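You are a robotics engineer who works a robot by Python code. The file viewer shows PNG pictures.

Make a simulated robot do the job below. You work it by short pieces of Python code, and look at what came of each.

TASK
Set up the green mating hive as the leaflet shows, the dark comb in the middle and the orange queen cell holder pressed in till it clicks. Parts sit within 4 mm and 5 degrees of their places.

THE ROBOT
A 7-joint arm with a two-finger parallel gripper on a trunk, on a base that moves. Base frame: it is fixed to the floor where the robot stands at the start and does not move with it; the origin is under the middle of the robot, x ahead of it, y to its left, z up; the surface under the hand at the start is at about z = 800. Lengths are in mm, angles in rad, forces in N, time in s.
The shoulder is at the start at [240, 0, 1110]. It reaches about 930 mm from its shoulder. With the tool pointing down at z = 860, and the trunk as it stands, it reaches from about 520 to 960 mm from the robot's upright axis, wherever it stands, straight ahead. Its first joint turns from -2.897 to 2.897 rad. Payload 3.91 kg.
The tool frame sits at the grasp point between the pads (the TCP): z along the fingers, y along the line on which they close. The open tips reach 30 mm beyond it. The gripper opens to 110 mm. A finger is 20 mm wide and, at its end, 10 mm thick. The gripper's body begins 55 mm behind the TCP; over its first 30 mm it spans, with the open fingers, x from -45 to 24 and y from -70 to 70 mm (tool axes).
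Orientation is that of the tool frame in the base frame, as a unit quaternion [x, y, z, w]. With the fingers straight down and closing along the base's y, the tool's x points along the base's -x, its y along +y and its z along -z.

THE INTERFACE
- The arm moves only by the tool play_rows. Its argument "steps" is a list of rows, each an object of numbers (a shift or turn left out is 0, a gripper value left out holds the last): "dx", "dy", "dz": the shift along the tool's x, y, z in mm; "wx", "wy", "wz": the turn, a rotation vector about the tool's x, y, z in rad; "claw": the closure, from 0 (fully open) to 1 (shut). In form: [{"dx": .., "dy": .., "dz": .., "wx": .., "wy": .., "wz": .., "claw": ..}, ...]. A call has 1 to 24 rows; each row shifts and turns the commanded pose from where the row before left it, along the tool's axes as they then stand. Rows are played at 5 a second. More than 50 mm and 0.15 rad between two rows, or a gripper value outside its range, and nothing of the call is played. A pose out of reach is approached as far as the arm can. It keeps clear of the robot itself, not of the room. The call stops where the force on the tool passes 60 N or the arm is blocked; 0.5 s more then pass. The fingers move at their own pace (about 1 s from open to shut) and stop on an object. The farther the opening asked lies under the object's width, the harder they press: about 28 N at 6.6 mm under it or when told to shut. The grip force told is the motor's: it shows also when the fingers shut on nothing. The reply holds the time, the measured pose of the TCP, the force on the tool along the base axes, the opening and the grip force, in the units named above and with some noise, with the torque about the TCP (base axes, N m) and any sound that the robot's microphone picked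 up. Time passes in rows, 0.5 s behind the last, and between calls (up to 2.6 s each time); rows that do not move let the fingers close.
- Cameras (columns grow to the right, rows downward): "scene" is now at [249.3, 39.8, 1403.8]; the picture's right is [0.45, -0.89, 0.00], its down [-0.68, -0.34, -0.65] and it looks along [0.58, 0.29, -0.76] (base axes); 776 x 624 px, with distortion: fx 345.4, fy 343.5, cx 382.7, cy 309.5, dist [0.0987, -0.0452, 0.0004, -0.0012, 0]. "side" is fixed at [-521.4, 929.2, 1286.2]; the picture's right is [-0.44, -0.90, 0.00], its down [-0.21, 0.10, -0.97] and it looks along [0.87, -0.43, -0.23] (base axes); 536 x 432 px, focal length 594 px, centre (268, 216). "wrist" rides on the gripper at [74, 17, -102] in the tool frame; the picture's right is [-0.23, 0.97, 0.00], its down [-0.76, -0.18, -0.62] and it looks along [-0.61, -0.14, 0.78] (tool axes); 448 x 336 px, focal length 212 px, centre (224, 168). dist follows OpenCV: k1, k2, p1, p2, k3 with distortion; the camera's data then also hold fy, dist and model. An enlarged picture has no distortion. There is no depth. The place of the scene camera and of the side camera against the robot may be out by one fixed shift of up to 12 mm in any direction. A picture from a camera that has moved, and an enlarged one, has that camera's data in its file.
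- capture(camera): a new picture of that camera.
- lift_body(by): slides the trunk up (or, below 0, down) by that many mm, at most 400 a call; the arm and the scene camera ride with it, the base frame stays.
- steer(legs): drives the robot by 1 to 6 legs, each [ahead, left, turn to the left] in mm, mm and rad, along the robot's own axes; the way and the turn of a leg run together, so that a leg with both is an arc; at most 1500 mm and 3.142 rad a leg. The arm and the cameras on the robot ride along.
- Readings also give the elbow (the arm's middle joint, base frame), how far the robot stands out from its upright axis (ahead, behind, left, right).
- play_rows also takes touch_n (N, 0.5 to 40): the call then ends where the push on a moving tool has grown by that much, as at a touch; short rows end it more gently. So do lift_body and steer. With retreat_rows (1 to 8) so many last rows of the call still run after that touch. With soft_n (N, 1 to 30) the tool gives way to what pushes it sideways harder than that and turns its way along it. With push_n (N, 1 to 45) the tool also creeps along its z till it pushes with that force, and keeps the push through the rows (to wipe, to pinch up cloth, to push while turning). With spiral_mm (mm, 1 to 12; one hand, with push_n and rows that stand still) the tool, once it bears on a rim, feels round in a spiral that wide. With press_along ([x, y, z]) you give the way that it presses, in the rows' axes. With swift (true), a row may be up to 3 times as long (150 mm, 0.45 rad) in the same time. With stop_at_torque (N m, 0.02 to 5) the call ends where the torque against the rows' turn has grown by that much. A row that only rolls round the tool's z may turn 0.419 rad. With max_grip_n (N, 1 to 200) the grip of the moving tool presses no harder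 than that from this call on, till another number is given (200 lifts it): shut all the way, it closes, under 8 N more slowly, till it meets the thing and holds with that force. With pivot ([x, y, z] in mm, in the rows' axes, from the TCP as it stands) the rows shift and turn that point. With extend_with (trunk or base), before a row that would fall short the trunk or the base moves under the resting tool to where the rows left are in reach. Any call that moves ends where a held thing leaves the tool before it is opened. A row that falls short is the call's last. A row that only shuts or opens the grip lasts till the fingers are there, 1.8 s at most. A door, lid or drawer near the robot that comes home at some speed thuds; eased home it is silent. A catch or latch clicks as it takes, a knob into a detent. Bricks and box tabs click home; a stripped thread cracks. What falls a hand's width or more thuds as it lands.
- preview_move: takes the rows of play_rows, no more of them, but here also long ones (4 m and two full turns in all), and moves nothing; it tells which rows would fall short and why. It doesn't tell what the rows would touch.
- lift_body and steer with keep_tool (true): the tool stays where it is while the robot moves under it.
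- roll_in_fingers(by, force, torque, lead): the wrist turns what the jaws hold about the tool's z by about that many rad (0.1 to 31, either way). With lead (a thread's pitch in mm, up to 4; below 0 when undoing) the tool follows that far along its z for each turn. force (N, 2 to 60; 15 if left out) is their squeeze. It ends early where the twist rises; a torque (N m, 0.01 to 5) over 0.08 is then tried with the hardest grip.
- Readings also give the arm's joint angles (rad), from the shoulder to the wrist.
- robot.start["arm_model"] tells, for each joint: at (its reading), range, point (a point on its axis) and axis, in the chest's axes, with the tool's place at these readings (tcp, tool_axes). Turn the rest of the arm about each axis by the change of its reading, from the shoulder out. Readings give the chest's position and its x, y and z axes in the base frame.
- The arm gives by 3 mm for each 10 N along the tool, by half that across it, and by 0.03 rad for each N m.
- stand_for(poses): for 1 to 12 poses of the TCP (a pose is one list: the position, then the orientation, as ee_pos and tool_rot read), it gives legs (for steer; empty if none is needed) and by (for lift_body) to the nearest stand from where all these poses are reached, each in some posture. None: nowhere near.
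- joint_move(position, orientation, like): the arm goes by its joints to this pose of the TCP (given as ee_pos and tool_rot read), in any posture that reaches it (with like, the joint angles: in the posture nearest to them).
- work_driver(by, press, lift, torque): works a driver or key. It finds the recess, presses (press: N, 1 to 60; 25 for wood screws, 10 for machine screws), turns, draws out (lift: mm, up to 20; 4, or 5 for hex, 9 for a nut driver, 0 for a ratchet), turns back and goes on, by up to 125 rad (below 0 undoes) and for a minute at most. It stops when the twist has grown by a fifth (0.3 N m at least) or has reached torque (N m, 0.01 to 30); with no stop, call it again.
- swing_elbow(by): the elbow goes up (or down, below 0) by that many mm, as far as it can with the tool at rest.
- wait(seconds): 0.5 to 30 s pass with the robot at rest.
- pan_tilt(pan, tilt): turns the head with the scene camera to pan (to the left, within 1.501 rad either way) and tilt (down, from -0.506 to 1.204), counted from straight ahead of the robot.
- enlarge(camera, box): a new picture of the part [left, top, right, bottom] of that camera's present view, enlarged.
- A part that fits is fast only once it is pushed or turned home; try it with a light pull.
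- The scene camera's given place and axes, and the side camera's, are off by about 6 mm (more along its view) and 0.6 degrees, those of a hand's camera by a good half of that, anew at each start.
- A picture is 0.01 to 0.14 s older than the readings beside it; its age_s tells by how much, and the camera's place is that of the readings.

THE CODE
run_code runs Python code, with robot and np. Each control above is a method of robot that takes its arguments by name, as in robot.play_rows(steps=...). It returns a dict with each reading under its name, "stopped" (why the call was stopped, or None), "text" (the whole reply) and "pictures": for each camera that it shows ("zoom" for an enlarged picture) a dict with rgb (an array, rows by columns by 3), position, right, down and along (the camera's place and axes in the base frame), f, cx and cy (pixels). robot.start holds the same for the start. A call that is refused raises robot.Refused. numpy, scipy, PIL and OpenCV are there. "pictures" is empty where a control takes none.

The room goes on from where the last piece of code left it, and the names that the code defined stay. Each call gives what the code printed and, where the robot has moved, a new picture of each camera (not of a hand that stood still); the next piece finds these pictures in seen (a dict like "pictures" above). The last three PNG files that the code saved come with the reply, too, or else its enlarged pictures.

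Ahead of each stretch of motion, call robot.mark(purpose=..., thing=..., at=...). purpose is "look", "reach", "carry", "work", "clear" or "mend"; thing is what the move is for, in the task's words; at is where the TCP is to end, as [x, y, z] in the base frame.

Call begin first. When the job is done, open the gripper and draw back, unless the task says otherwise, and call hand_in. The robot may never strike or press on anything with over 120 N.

Request:
begin()

```text
The code runs in /workdir/runs/start0.
clock: 0.0
ee_pos: [525.8, 165.8, 1168.5]
tool_rot: [0.0, 1.0, 0.001, 0.001]
ft_force: [0.5, 0.2, 0.3]
torque: [0.0, 0.02, 0.02]
finger_gap: 109.9
finger_force: 0.1
joint angles: [0.597, 1.859, -0.949, 2.091, -0.981, 1.92, -1.447]
elbow: [537.0, -166.3, 1229.6]
trunk travel left (down, up): [-625.0, 57.0]
robot x, y, heading: [2.6, 3.0, -0.001]
stands out: [612.0, 340.0, 340.0, 340.0]
chest position: [139.0, -0.8, 1110.7]
chest axes: [[1.0, 0.0, 0.0], [0.0, 1.0, 0.0], [0.0, 0.0, 1.0]]
head pan, tilt: [0.466, 0.869]
at 0 s; pictures: scene, wrist, side
```

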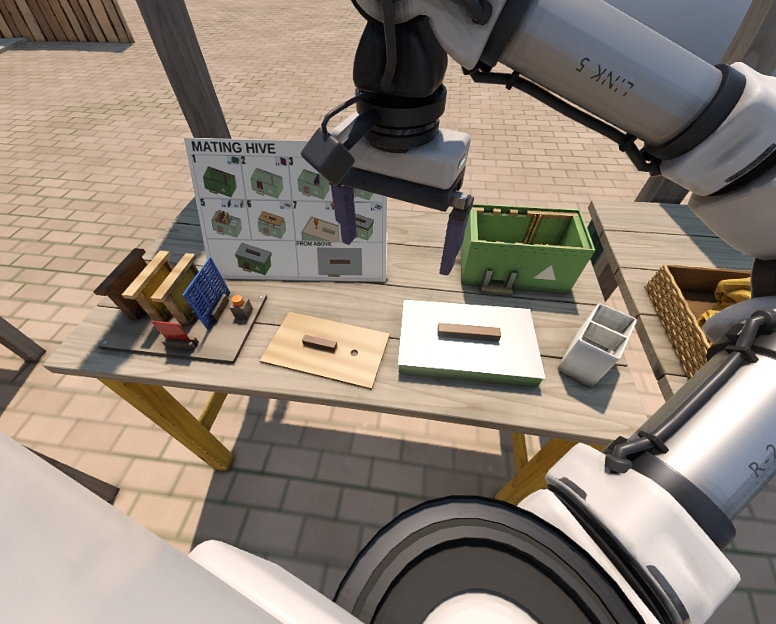

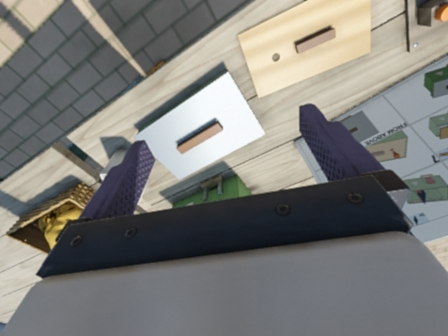

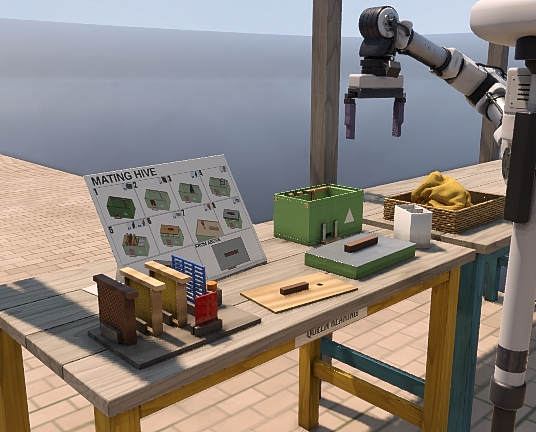

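```python
from PIL import Image
import json
print(robot.start.keys())
print({k:v for k,v in robot.start.items() if k not in ('pictures','text')})
for c,p in robot.start['pictures'].items():
    print(c,{k:(v if k!='rgb' else v.shape) for k,v in p.items()})
r=robot.enlarge(camera='side',box=[80,145,270,297])
print(r['text'])
print({k:(v if k!='rgb' else v.shape) for k,v in r['pictures']['zoom'].items()})
r=robot.enlarge(camera='scene',box=[180,130,400,300])
print({k:(v if k!='rgb' else v.shape) for k,v in r['pictures']['zoom'].items()})
```

```text
dict_keys(['stopped', 'text', 'clock', 'ee_pos', 'tool_rot', 'ft_force', 'torque', 'finger_gap', 'finger_force', 'joint angles', 'elbow', 'trunk travel left (down, up)', 'robot x, y, heading', 'stands out', 'chest position', 'chest axes', 'head pan, tilt', 'pictures', 'arm_model'])
{'stopped': None, 'clock': 0.0, 'ee_pos': [525.8, 165.8, 1168.5], 'tool_rot': [0.0, 1.0, 0.001, 0.001], 'ft_force': [0.5, 0.2, 0.3], 'torque': [0.0, 0.02, 0.02], 'finger_gap': 109.9, 'finger_force': 0.1, 'joint angles': [0.597, 1.859, -0.949, 2.091, -0.981, 1.92, -1.447], 'elbow': [537.0, -166.3, 1229.6], 'trunk travel left (down, up)': [-625.0, 57.0], 'robot x, y, heading': [2.6, 3.0, -0.001], 'stands out': [612.0, 340.0, 340.0, 340.0], 'chest position': [139.0, -0.8, 1110.7], 'chest axes': [[1.0, 0.0, 0.0], [0.0, 1.0, 0.0], [0.0, 0.0, 1.0]], 'head pan, tilt': [0.466, 0.869], 'arm_model': {'at': [0.59708, 1.85808, -0.95033, 2.09108, -0.98105, 1.92004, -1.4474], 'range': [[-2.86234, 2.86234], [-1.15192, 2.16421], [-2.56563, 2.56563], [0.03491, 2.56563], [-2.86234, 2.86234], [-2.00713, 2.00713], [-3.00197, 3.00197]], 'point': [[100.0, 0.0, 100.0], [100.0, 0.0, 0.0], [185.7, -58.2, 30.6], [396.8, -167.1, 121.7], [413.4, -62.8, 179.6], [385.1, 165.4, 263.6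], [385.2, 165.5, 193.6]], 'axis': [[0.0, 0.0, -1.0], [-0.5622, -0.827, 0.0], [0.7931, -0.5392, 0.2834], [-0.5176, -0.3512, 0.7802], [-0.1156, 0.9322, 0.343], [-0.9924, -0.1228, -0.0008], [0.0007, 0.001, -1.0]], 'slides': [False, False, False, False, False, False, False], 'tcp': [385.3, 165.6, 58.6], 'tool_axes': [[-1.0, 0.0003, -0.0007], [0.0003, 1.0, 0.001], [0.0007, 0.001, -1.0]]}}
scene {'position': array([ 249.3,   39.8, 1403.8]), 'right': array([ 0.4486, -0.8937,  0.    ]), 'down': array([-0.6825, -0.3426, -0.6455]), 'along': array([ 0.5769,  0.2896, -0.7637]), 'f': 345.4, 'cx': 382.7, 'cy': 309.5, 'fy': 343.5, 'dist': array([ 0.0987, -0.0452,  0.0004, -0.0012,  0.    ]), 'model': 'radial', 'age_s': 0.054, 'rgb': (624, 776, 3)}
wrist {'position': array([ 453.2,  181.9, 1271.8]), 'right': array([2.271e-01, 9.739e-01, 5.000e-04]), 'down': array([ 0.7608, -0.1777,  0.6241]), 'along': array([ 0.6079, -0.1413, -0.7813]), 'f': 212.4, 'cx': 224.0, 'cy': 168.0, 'age_s': 0.048, 'rgb': (336, 448, 3)}
side {'position': array([-521.4,  929.2, 1286.2]), 'right': array([-0.4401, -0.8979,  0.    ]), 'down': array([-0.2099,  0.1029, -0.9723]), 'along': array([ 0.8731, -0.4279, -0.2337]), 'f': 593.5, 'cx': 268.0, 'cy': 216.0, 'age_s': 0.044, 'rgb': (432, 536, 3)}
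2.82 times; it has an f, cx and cy of its own
{'position': array([-521.4,  929.2, 1286.2]), 'right': array([-0.4401, -0.8979,  0.    ]), 'down': array([-0.2099,  0.1029, -0.9723]), 'along': array([ 0.8731, -0.4279, -0.2337]), 'f': 1674.2, 'cx': 530.4, 'cy': 201.9, 'age_s': 0.044, 'rgb': (432, 536, 3)}
{'position': array([ 249.3,   39.8, 1403.8]), 'right': array([ 0.4486, -0.8937,  0.    ]), 'down': array([-0.6825, -0.3426, -0.6455]), 'along': array([ 0.5769,  0.2896, -0.7637]), 'f': 1251.3, 'cx': 713.3, 'cy': 650.9, 'age_s': 0.054, 'rgb': (628, 776, 3)}
at 0 s; pictures: 002_zoom.png, 003_zoom.png
```

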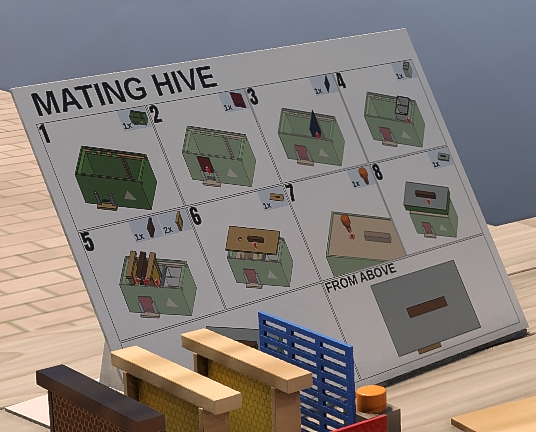

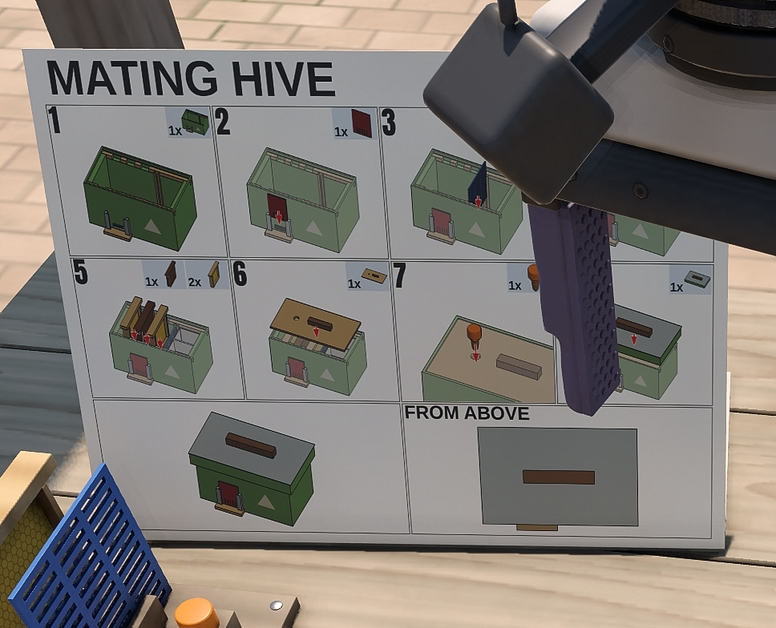

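```python
def save(p,name,scale=1):
    im=Image.fromarray(p['rgb'])
    if scale!=1: im=im.resize((int(im.width*scale),int(im.height*scale)),Image.LANCZOS)
    im.save(name)
Z={}
def zoom(cam,box,name=None,scale=1):
    r=robot.enlarge(camera=cam,box=box)
    p=r['pictures']['zoom']
    if name:
        Z[name]=p
        save(p,name+'.png',scale)
    return p
zoom('scene',[185,150,290,235],'a')
zoom('scene',[190,195,300,285],'b')
zoom('side',[180,150,260,215],'c',1.6)
```

```text
at 0 s; pictures: a.png, b.png, c.png
```

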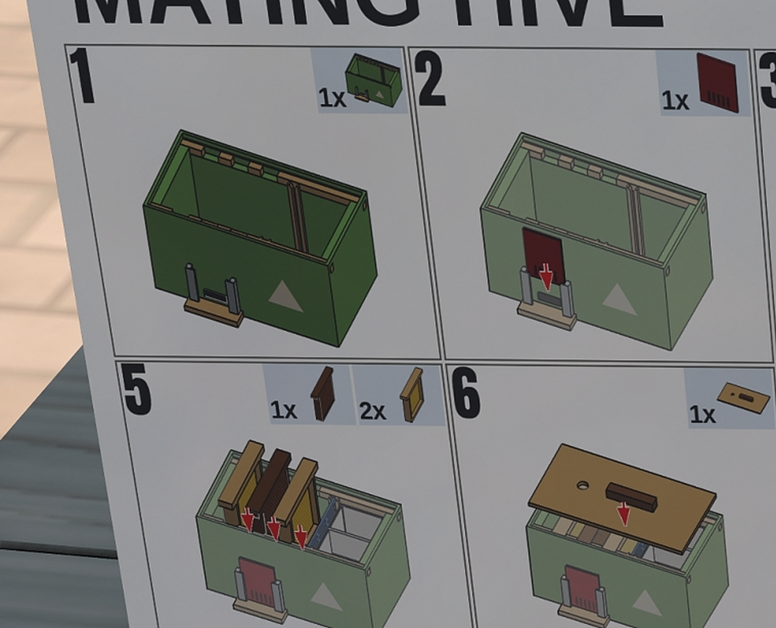

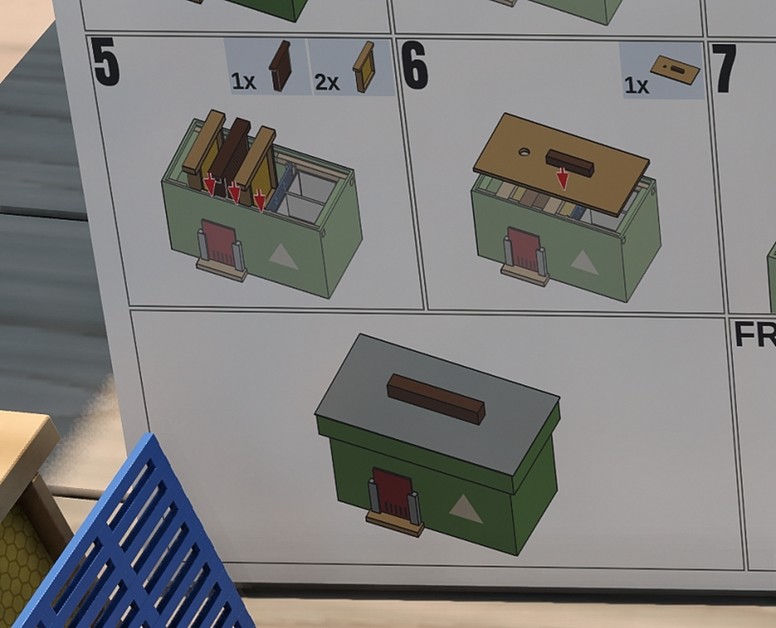

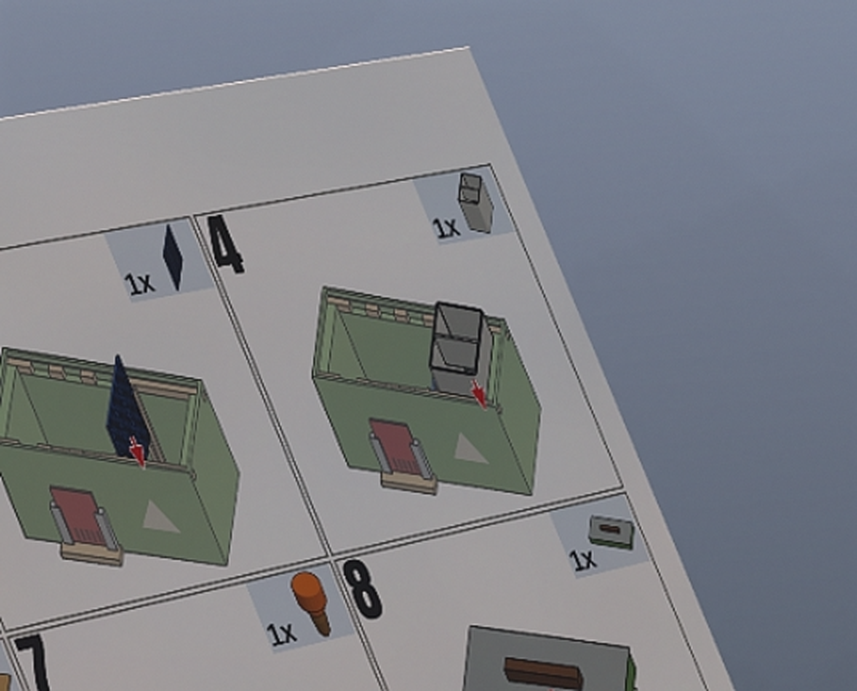

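```python
zoom('scene',[450,190,610,310],'hive0',1.4)
zoom('scene',[85,235,275,375],'rack0',1.4)
zoom('scene',[540,290,660,400],'feeder0',1.2)
```

```text
at 0 s; pictures: hive0.png, rack0.png, feeder0.png
```

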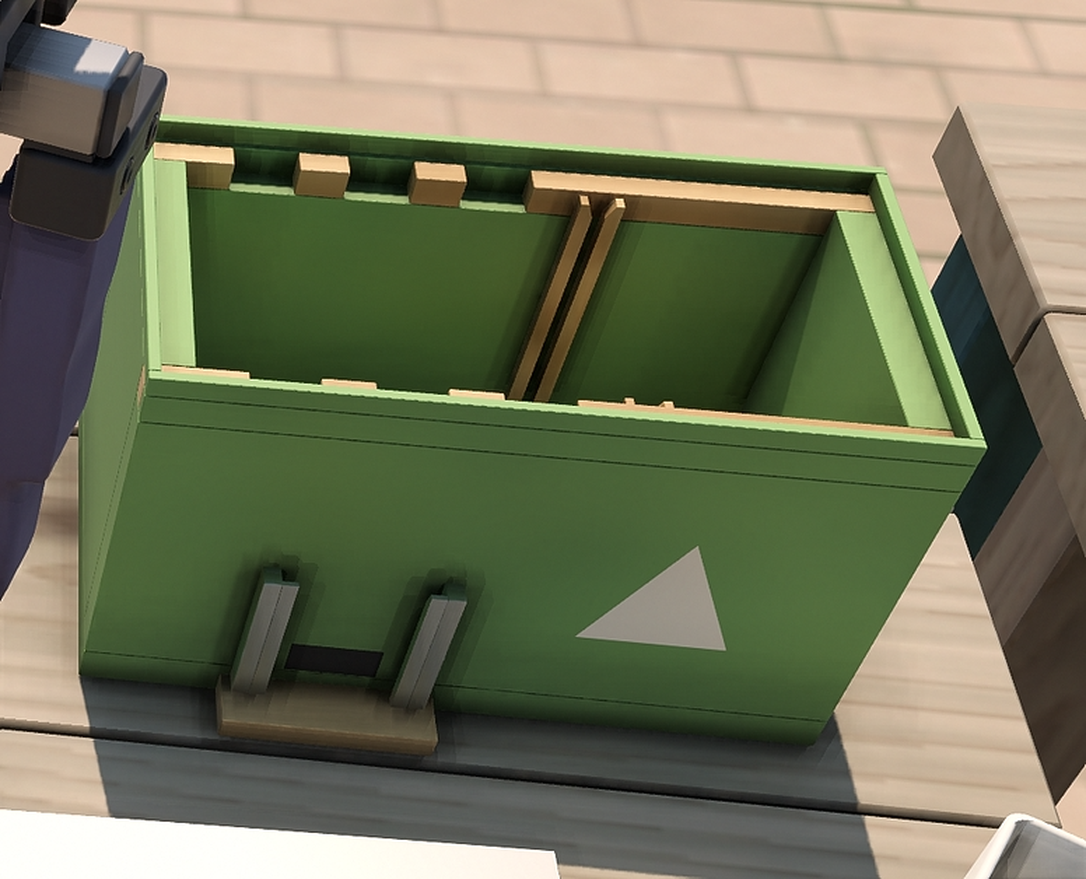

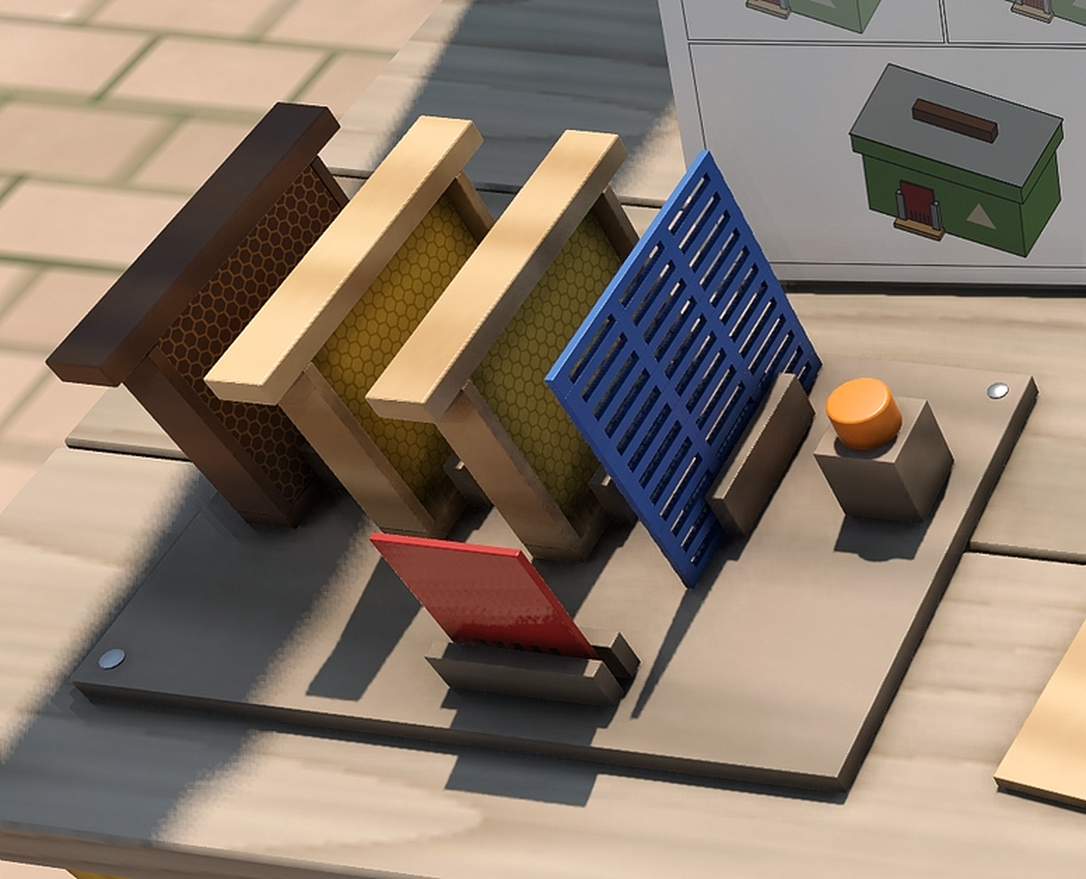

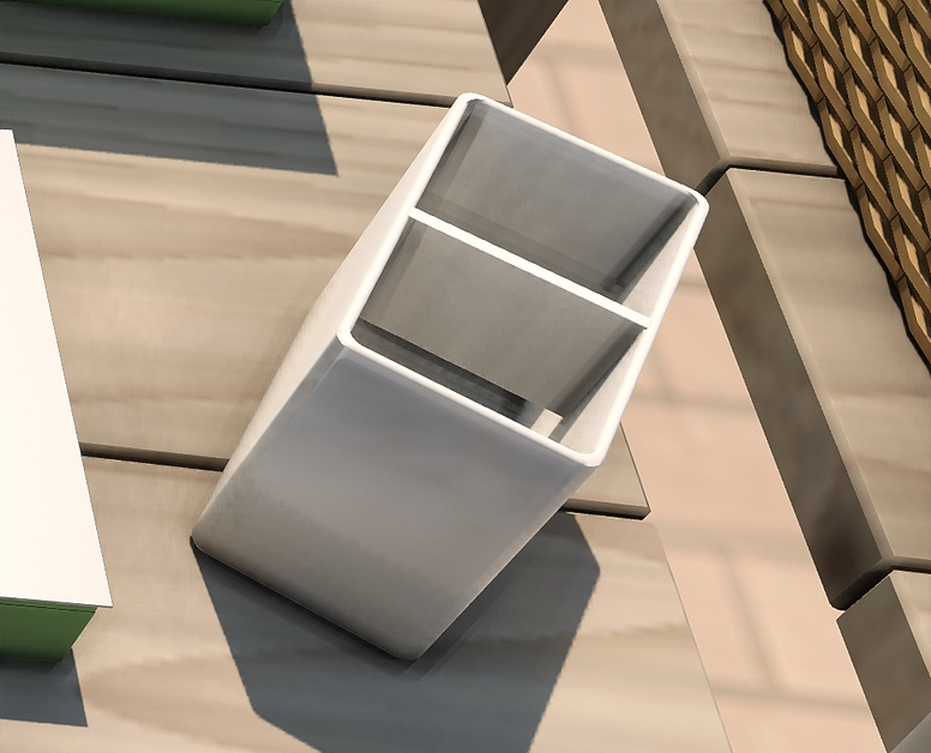

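```python
zoom('scene',[250,295,400,405],'cover0',1.3)
zoom('scene',[385,285,555,405],'roof0',1.3)
zoom('side',[262,172,372,260],'hiveS',2)
```

```text
at 0 s; pictures: cover0.png, roof0.png, hiveS.png
```

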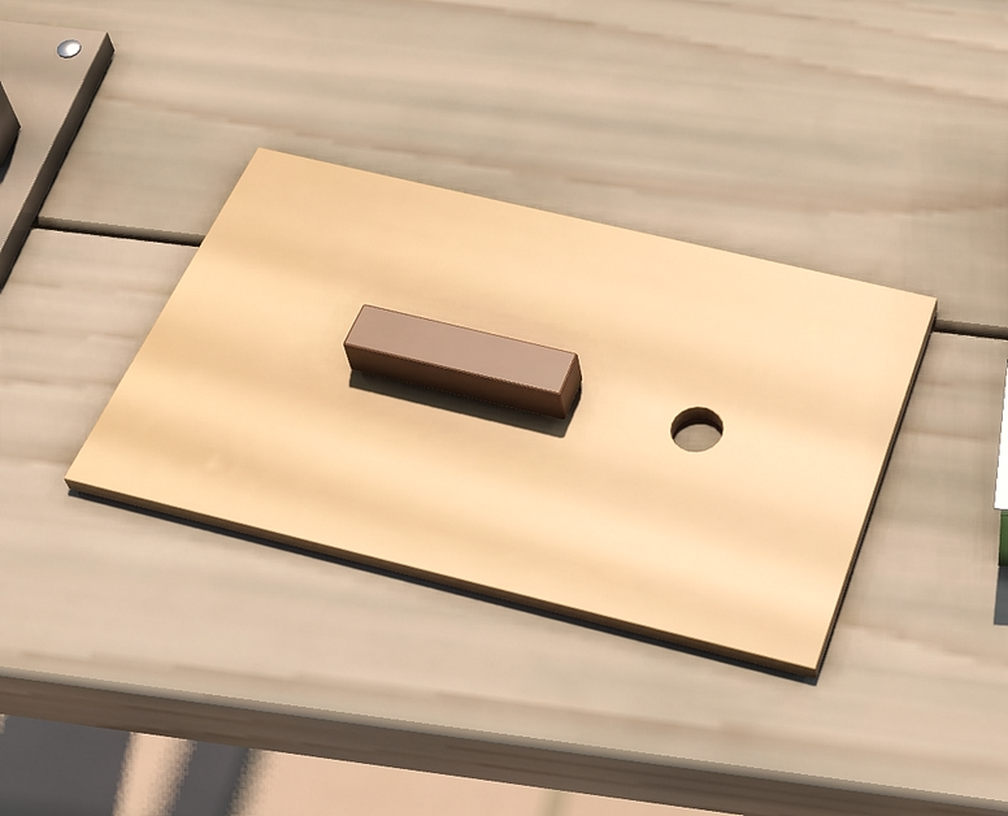

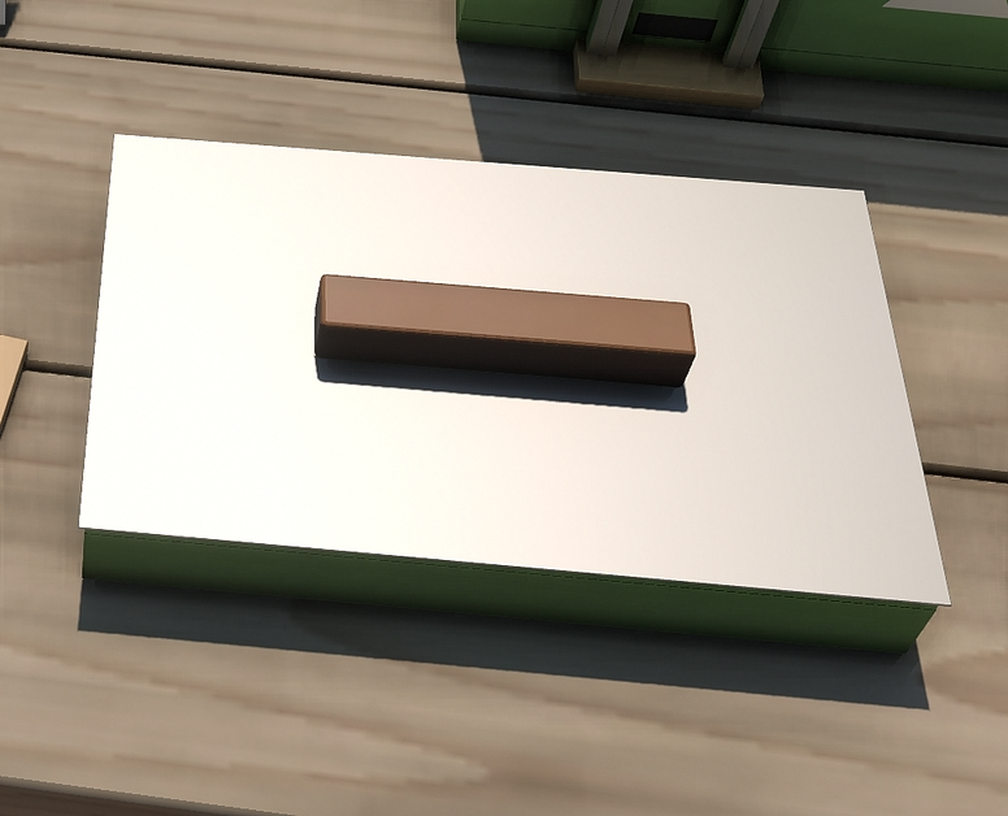

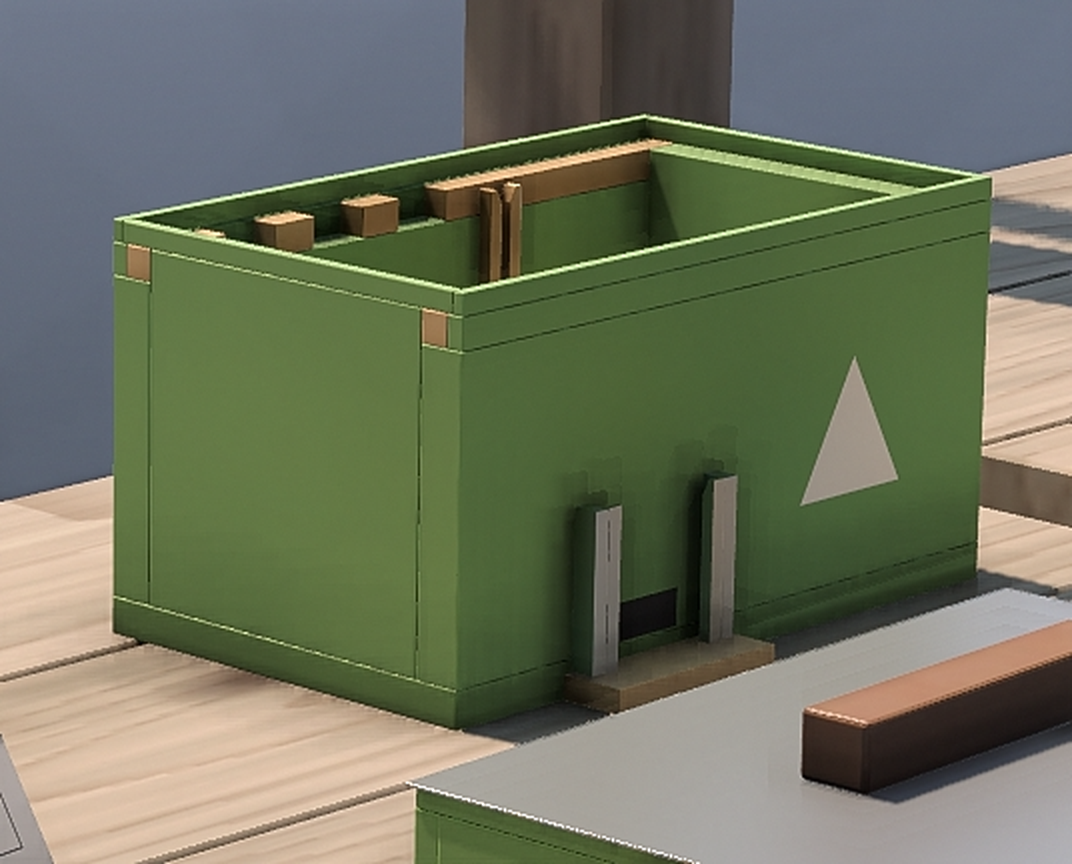

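```python
zoom('side',[80,240,270,380],'rackS',2)
zoom('side',[230,225,425,325],'lidsS',2)
zoom('side',[360,185,450,262],'feederS',2)
```

```text
at 0 s; pictures: rackS.png, lidsS.png, feederS.png
```

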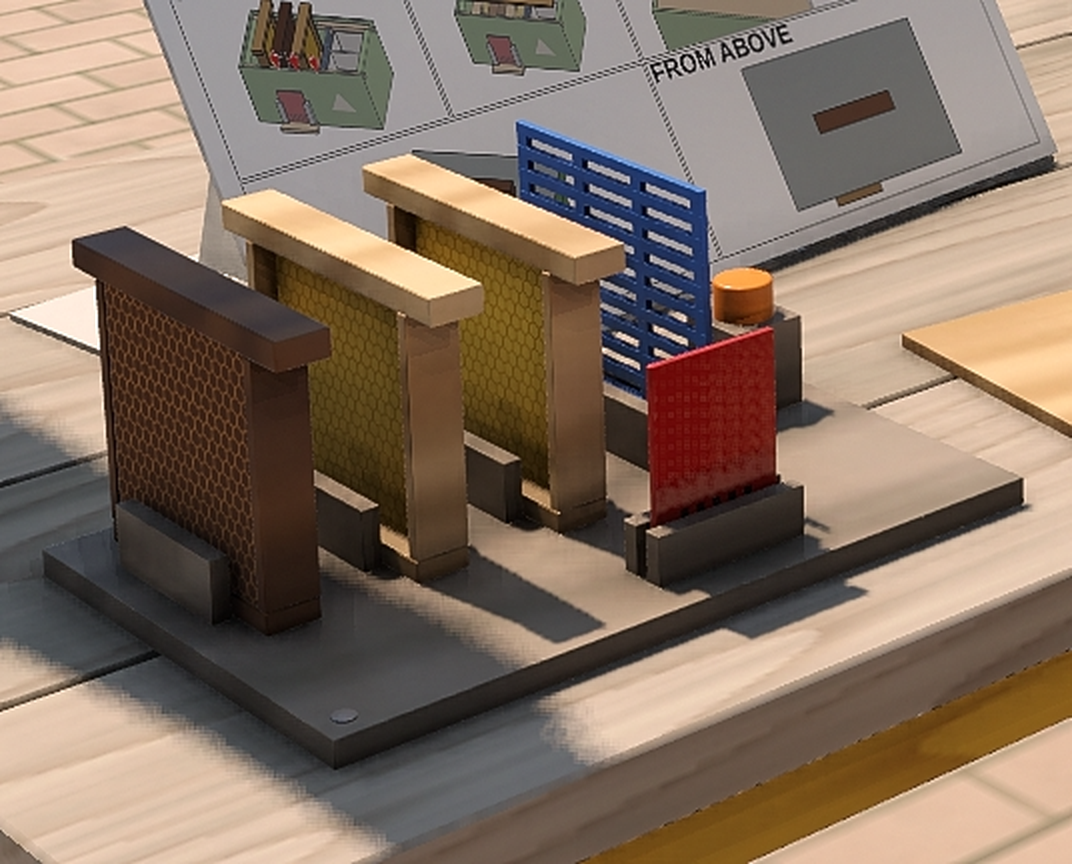

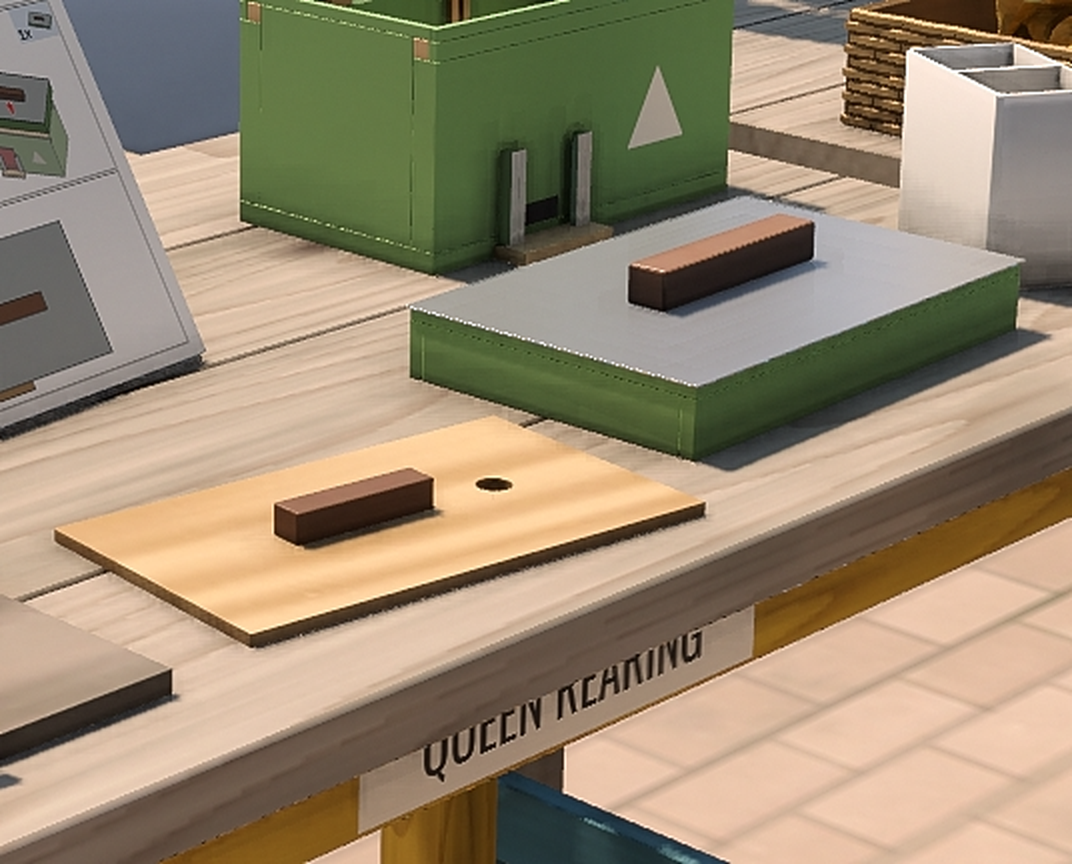

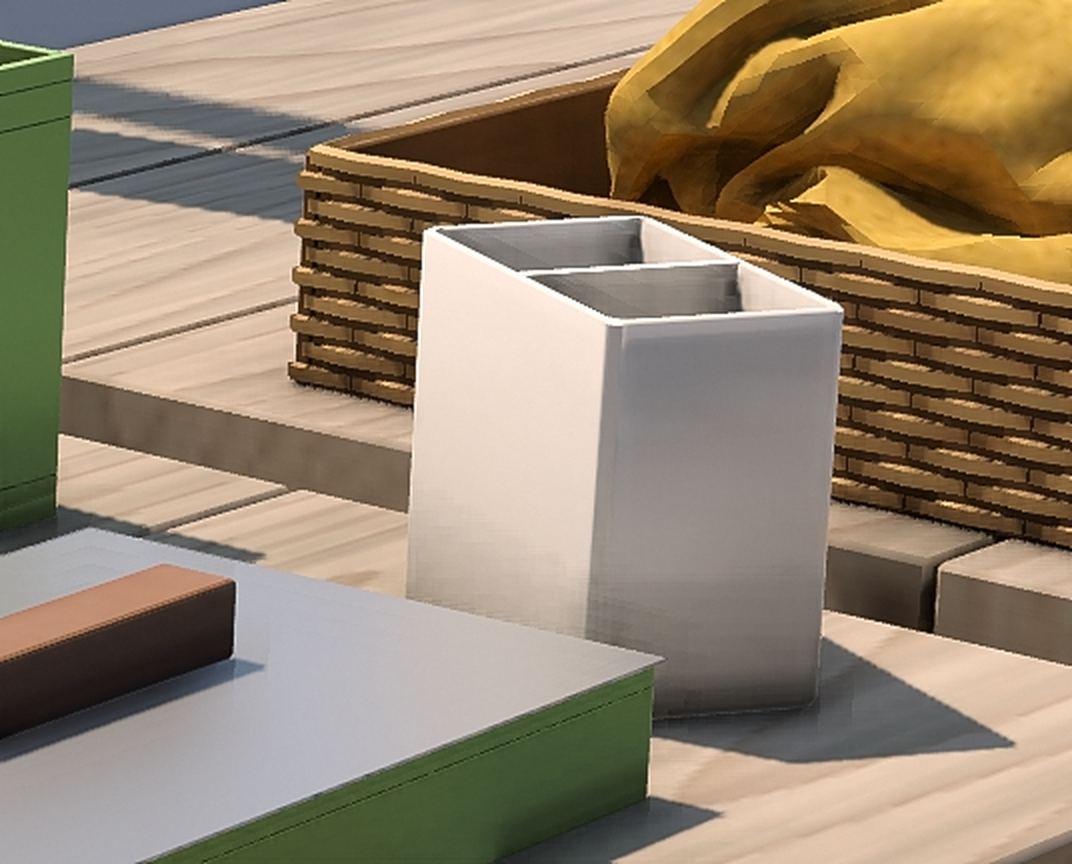

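```python
import cv2
from scipy.spatial.transform import Rotation as Rot
from scipy.optimize import least_squares
np.set_printoptions(precision=2,suppress=True,linewidth=160)
SC={'hive0':1.4,'rack0':1.4,'feeder0':1.2,'cover0':1.3,'roof0':1.3,'hiveS':2,'rackS':2,'lidsS':2,'feederS':2}
def ray(p,u,v):
    x=(u-p['cx'])/p['f']; y=(v-p['cy'])/p.get('fy',p['f'])
    if 'dist' in p:
        x,y=cv2.undistortPoints(np.array([[[x,y]]],float),np.eye(3),np.array(p['dist'],float))[0,0]
    d=p['right']*x+p['down']*y+p['along']
    return np.array(p['position'],float),d/np.linalg.norm(d)
def zray(n,u,v):
    s=SC.get(n,1); return ray(Z[n],u/s,v/s)
def tri(rs):
    A=np.zeros((3,3));b=np.zeros(3)
    for o,d in rs:
        M=np.eye(3)-np.outer(d,d);A+=M;b+=M@o
    X=np.linalg.solve(A,b)
    return X,[np.linalg.norm(np.cross(X-o,d)) for o,d in rs]
def onz(r,z):
    o,d=r; return o+d*(z-o[2])/d[2]
PT={
'hFLt':[('hive0',148,376),('hiveS',460,292)],
'hFRt':[('hive0',986,442),('hiveS',991,175)],
'hBRt':[('hive0',886,170),('hiveS',645,114)],
'hFLb':[('hive0',80,675),('hiveS',456,728)],
'hFRb':[('hive0',815,746),('hiveS',976,580)],
'triT':[('hive0',698,546),('hiveS',855,355)],
'triL':[('hive0',576,636),('hiveS',801,506)],
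'triR':[('hive0',726,651),('hiveS',898,479)],
'rBL':[('roof0',114,134),('lidsS',408,307)],
'rBR':[('roof0',864,191),('lidsS',741,196)],
'rFL':[('roof0',79,526),('lidsS',699,386)],
'rFR':[('roof0',951,604),('lidsS',1025,260)],
'cBL':[('cover0',258,148),('lidsS',55,529)],
'cBR':[('cover0',937,298),('lidsS',494,416)],
'cFL':[('cover0',65,479),('lidsS',251,635)],
'cFR':[('cover0',818,669),('lidsS',705,504)],
'chole':[('cover0',697,429),('lidsS',494,484)],
'doorL':[('rack0',371,536),('rackS',648,366)],
'doorR':[('rack0',521,551),('rackS',773,329)],
'exF':[('rack0',550,379),('rackS',701,191)],
'exB':[('rack0',705,150),('rackS',521,121)],
'dkFL':[('rack0',47,361),('rackS',275,344)],
'dkFR':[('rack0',109,368),('rackS',329,328)],
'dkBL':[('rack0',275,102),('rackS',72,240)],
'dkBR':[('rack0',330,107),('rackS',124,227)],
'l1FL':[('rack0',205,379),('rackS',430,297)],
'l1FR':[('rack0',265,386),('rackS',483,282)],
'l1BL':[('rack0',420,116),('rackS',223,201)],
'l1BR':[('rack0',472,120),('rackS',272,189)],
'l2FL':[('rack0',366,397),('rackS',575,256)],
'l2FR':[('rack0',427,404),('rackS',625,242)],
'l2BL':[('rack0',566,130),('rackS',363,166)],
'l2BR':[('rack0',618,134),('rackS',409,155)],
'orange':[('rack0',859,400),('rackS',743,279)],
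'kFL':[('rack0',72,682),('rackS',335,742)],
'kFR':[('rack0',839,777),('rackS',1023,479)],
'screwFL':[('rack0',112,659),('rackS',344,716)],
'fBL':[('feeder0',464,90),('feederS',423,228)],
'fBR':[('feeder0',711,196),('feederS',642,214)],
'fFL':[('feeder0',335,340),('feederS',610,325)],
'fFR':[('feeder0',599,468),('feederS',845,309)],
}
for k,v in PT.items():
    X,e=tri([zray(*a) for a in v]); print(k,X,np.round(e,1))
```

```text
hFLt [843.88 134.53 946.61] [1.3 1.3]
hFRt [912.95 -89.73 950.67] [1.6 1.6]
hBRt [1041.64  -46.79  951.05] [0.3 0.3]
hFLb [844.95 133.06 819.99] [0.9 0.9]
hFRb [917.06 -92.69 821.22] [1.6 1.6]
triT [893.94 -30.24 903.37] [0.5 0.5]
triL [888.89  -9.06 860.25] [0.7 0.7]
triR [902.08 -52.53 861.  ] [0.9 0.9]
rBL [713.66 222.29 850.9 ] [1.1 1.1]
rBR [802.33 -21.68 853.55] [0. 0.]
rFL [563.33 166.01 849.71] [1.6 1.6]
rFR [651.64 -78.49 852.  ] [0.8 0.8]
cBL [597.2  445.86 819.06] [3.9 3.9]
cBR [638.93 220.14 820.93] [2. 2.]
cFL [470.94 421.98 817.08] [4.4 4.4]
cFR [513.33 195.33 818.24] [2.2 2.2]
chole [565.66 263.31 820.05] [2.8 2.8]
doorL [426.21 605.63 891.99] [5.9 5.9]
doorR [442.09 557.91 891.96] [4.8 4.8]
exF [481.89 567.06 928.01] [5.4 5.4]
exB [581.14 598.98 929.46] [4.6 4.6]
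dkFL [420.19 723.73 920.93] [6.2 6.2]
dkFR [427.6  705.42 920.05] [6.6 6.6]
dkBL [537.68 762.18 922.78] [5.6 5.6]
dkBR [545.19 744.16 921.95] [5.8 5.8]
l1FL [437.16 671.69 921.63] [6.3 6.3]
l1FR [443.72 652.86 921.33] [6.3 6.3]
l1BL [555.01 709.83 923.11] [5.5 5.5]
l1BR [561.67 691.96 922.86] [5.4 5.4]
l2FL [454.13 619.72 921.79] [5.9 5.9]
l2FR [460.66 600.72 921.55] [5.9 5.9]
l2BL [572.26 658.03 923.16] [5.3 5.3]
l2BR [578.73 640.2  922.96] [5. 5.]
orange [549.84 528.05 869.37] [4.7 4.7]
kFL [362.15 724.79 818.91] [6.7 6.7]
kFR [447.4  465.02 820.35] [4.6 4.6]
screwFL [374.06 719.16 820.47] [6.6 6.6]
fBL [ 800.54 -119.5   921.94] [1.3 1.3]
fBR [ 789.59 -179.87  922.08] [1.8 1.8]
fFL [702.78 -99.83 919.1 ] [0.7 0.7]
fFR [ 690.65 -160.48  919.61] [1.4 1.4]
at 0 s; pictures: none, as the robot has not moved
```

```python
import time
ST={}
state0={k:robot.start[k] for k in ('ee_pos','tool_rot','finger_gap','robot x, y, heading','chest position','head pan, tilt')}
def Zm(cam,box,name,scale=1.4,show=True):
    r=robot.enlarge(camera=cam,box=[int(round(b)) for b in box])
    p=r['pictures']['zoom']; p['cam']=cam
    p['st']={k:r.get(k) for k in ('ee_pos','tool_rot','finger_gap','robot x, y, heading','chest position','head pan, tilt')}
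    Z[name]=p; SC[name]=scale
    if show: save(p,name+'.png',scale)
    return r
r=Zm('scene',[315,160,495,290],'fing0'); print({k:v for k,v in r.items() if k!='pictures'})
Zm('side',[330,70,425,146],'fingS',2)
Zm('wrist',[60,60,400,260],'fingW',2.4)
for n in ['hive0','rack0','feeder0','cover0','roof0']: Z[n]['cam']='scene'
for n in ['hiveS','rackS','lidsS','feederS']: Z[n]['cam']='side'
```

```text
{'stopped': None, 'text': '4.34 times; it has an f, cx and cy of its own', '4.34 times; it has an f, cx and cy of its own': ''}
at 0 s; pictures: fing0.png, fingS.png, fingW.png
```

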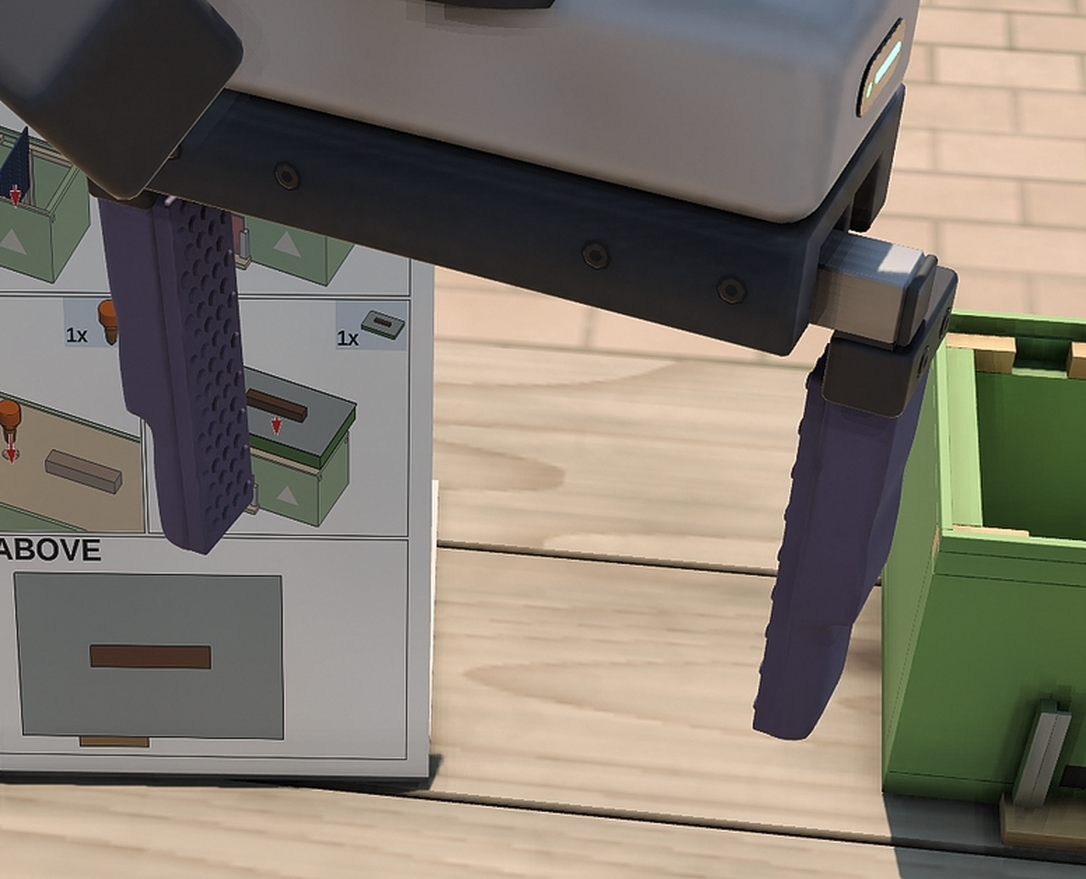

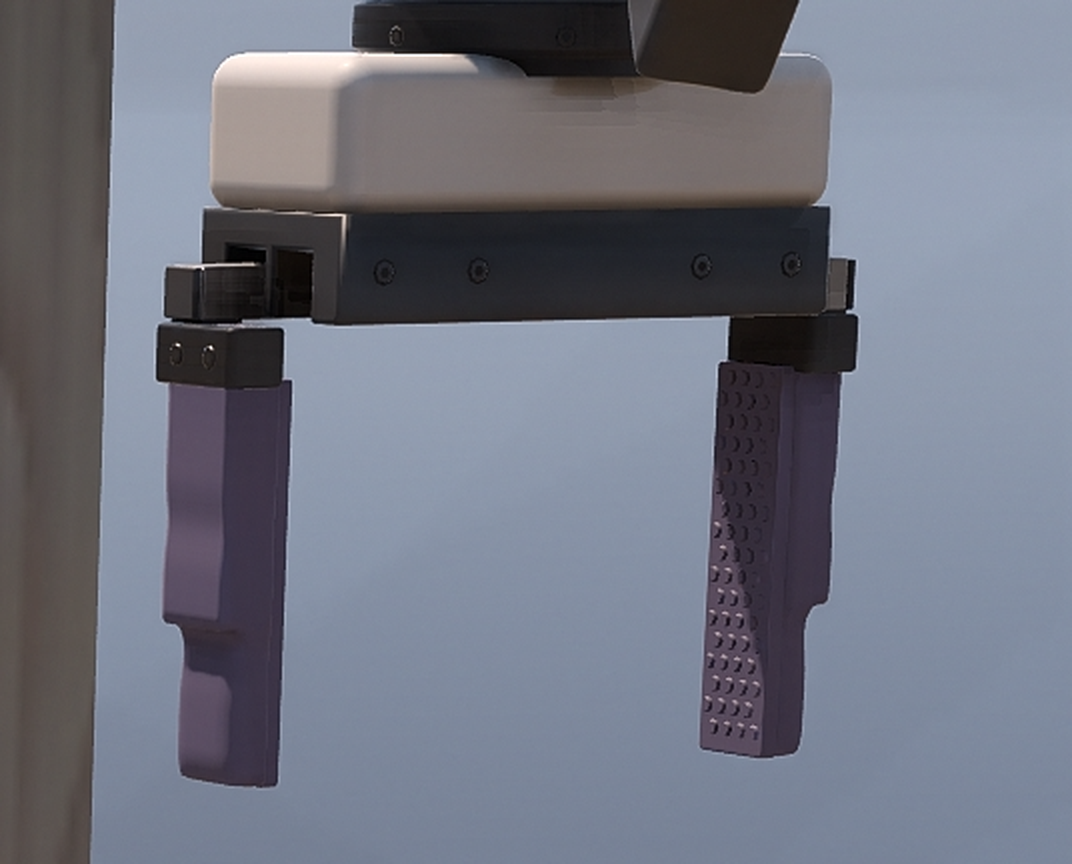

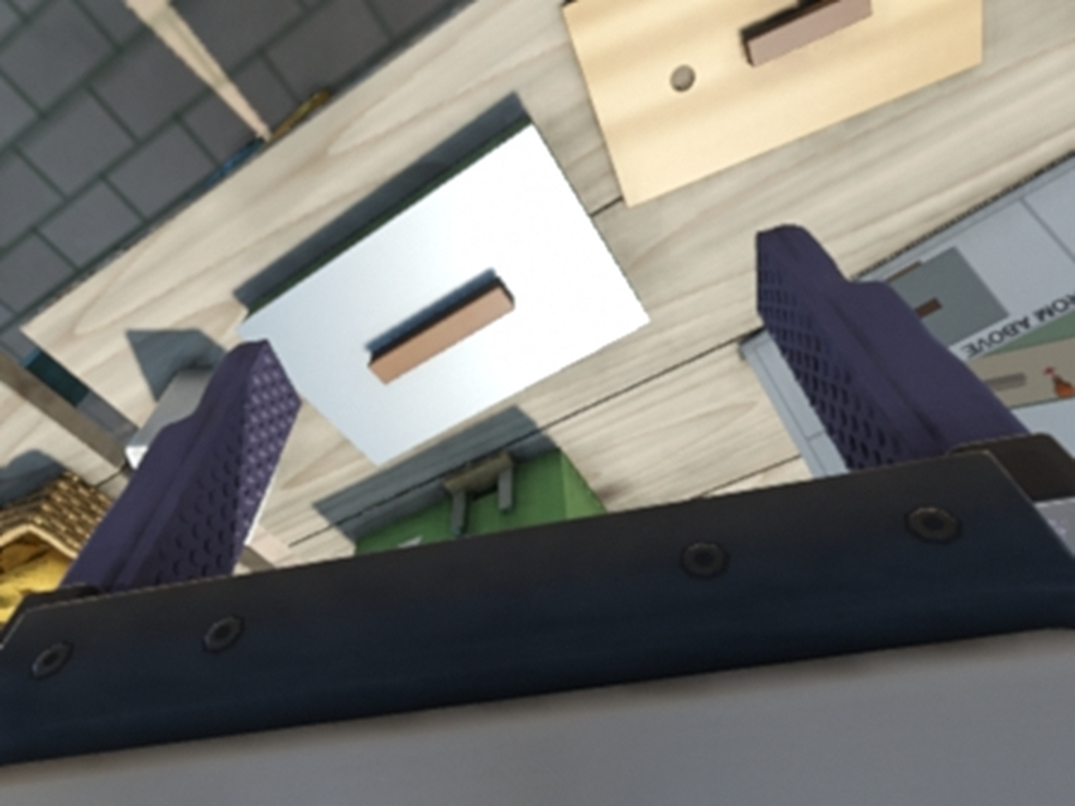

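```python
CUR=dict(state0)
def keep(r):
    global CUR,LAST
    LAST=r
    for k in ('ee_pos','tool_rot','finger_gap','robot x, y, heading','chest position','head pan, tilt','joint angles'):
        if k in r: CUR[k]=r[k]
    return r
SIZE={'scene':(776,624),'wrist':(448,336),'side':(536,432)}
def mosaic(cam,box,name,k=6):
    W,H=SIZE[cam]; tw,th=int(W/k),int(H/k)
    l,t,r_,b=[int(round(x)) for x in box]; l=max(l,0);t=max(t,0);r_=min(r_,W);b=min(b,H)
    ov=0.86 if cam!='scene' else 0.8
    nx=max(1,int(np.ceil((r_-l-tw)/(tw*ov)))+1); ny=max(1,int(np.ceil((b-t-th)/(th*ov)))+1)
    xs=np.linspace(l,max(l,r_-tw),nx); ys=np.linspace(t,max(t,b-th),ny)
    tiles=[]
    for y in ys:
        for x in xs:
            x0=int(min(x,W-tw));y0=int(min(y,H-th))
            tiles.append(robot.enlarge(camera=cam,box=[x0,y0,x0+tw,y0+th])['pictures']['zoom'])
    f=float(np.median([p['f'] for p in tiles]))
    ex=np.array([[-p['cx']/p['f'],-p['cy']/p['f'],(p['rgb'].shape[1]-p['cx'])/p['f'],(p['rgb'].shape[0]-p['cy'])/p['f']] for p in tiles])
    x0,y0=ex[:,0].min(),ex[:,1].min(); x1,y1=ex[:,2].max(),ex[:,3].max()
    w,h=int((x1-x0)*f),int((y1-y0)*f); cx,cy=-x0*f,-y0*f
    acc=np.zeros((h,w,3),np.float32); wt=np.zeros((h,w),np.float32)
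    for p in tiles:
        s=f/p['f']
        M=np.array([[s,0,cx+(0.5-p['cx'])*s-0.5],[0,s,cy+(0.5-p['cy'])*s-0.5]])
        hh,ww=p['rgb'].shape[:2]
        m=np.minimum.outer(np.minimum(np.arange(hh)+1,hh-np.arange(hh)),np.minimum(np.arange(ww)+1,ww-np.arange(ww))).astype(np.float32)**2
        a=cv2.warpAffine(p['rgb'].astype(np.float32),M,(w,h),flags=cv2.INTER_CUBIC,borderMode=cv2.BORDER_REPLICATE)
        mm=cv2.warpAffine(m,M,(w,h),flags=cv2.INTER_LINEAR)
        acc+=a*mm[...,None]; wt+=mm
    img=np.clip(acc/np.maximum(wt,1e-6)[...,None],0,255).astype(np.uint8)
    q={k_:np.mean([np.array(p[k_],float) for p in tiles],0) for k_ in ('position','right','down','along')}
    q.update(f=f,cx=cx,cy=cy,rgb=img,cam=cam,st=dict(CUR),spread=np.std([p['position'] for p in tiles],0))
    Z[name]=q; SC[name]=1
    return q
t0=time.time()
q=mosaic('wrist',[0,0,448,270],'W0'); print(time.time()-t0,q['rgb'].shape,q['spread'],q['position'],q['along'])
save(q,'W0.png',0.5)
```

```text
29.546180963516235 (1620, 2688, 3) [0. 0. 0.] [ 453.2  181.9 1271.8] [ 0.61 -0.14 -0.78]
at 0 s; pictures: W0.png
```

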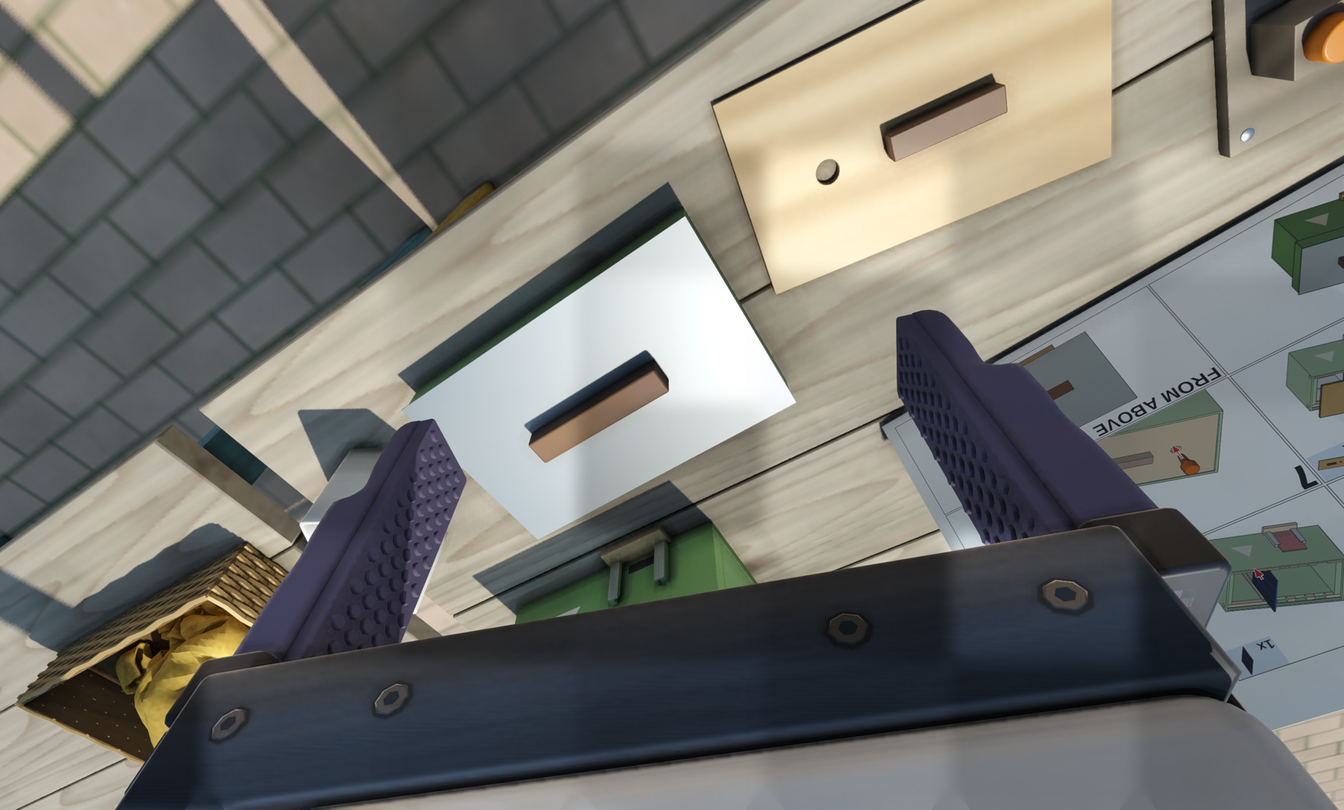

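```python
t0=time.time()
q=mosaic('scene',[60,130,670,410],'C0'); print(time.time()-t0,q['rgb'].shape,q['f'])
save(q,'C0.png',0.4)
q=mosaic('side',[80,70,450,380],'S0'); print(time.time()-t0,q['rgb'].shape,q['f'])
save(q,'S0.png',0.5)
```

```text
36.111743688583374 (1695, 3594, 3) 2107.5
56.96207356452942 (1860, 2222, 3) 3560.7
at 0 s; pictures: C0.png, S0.png
```

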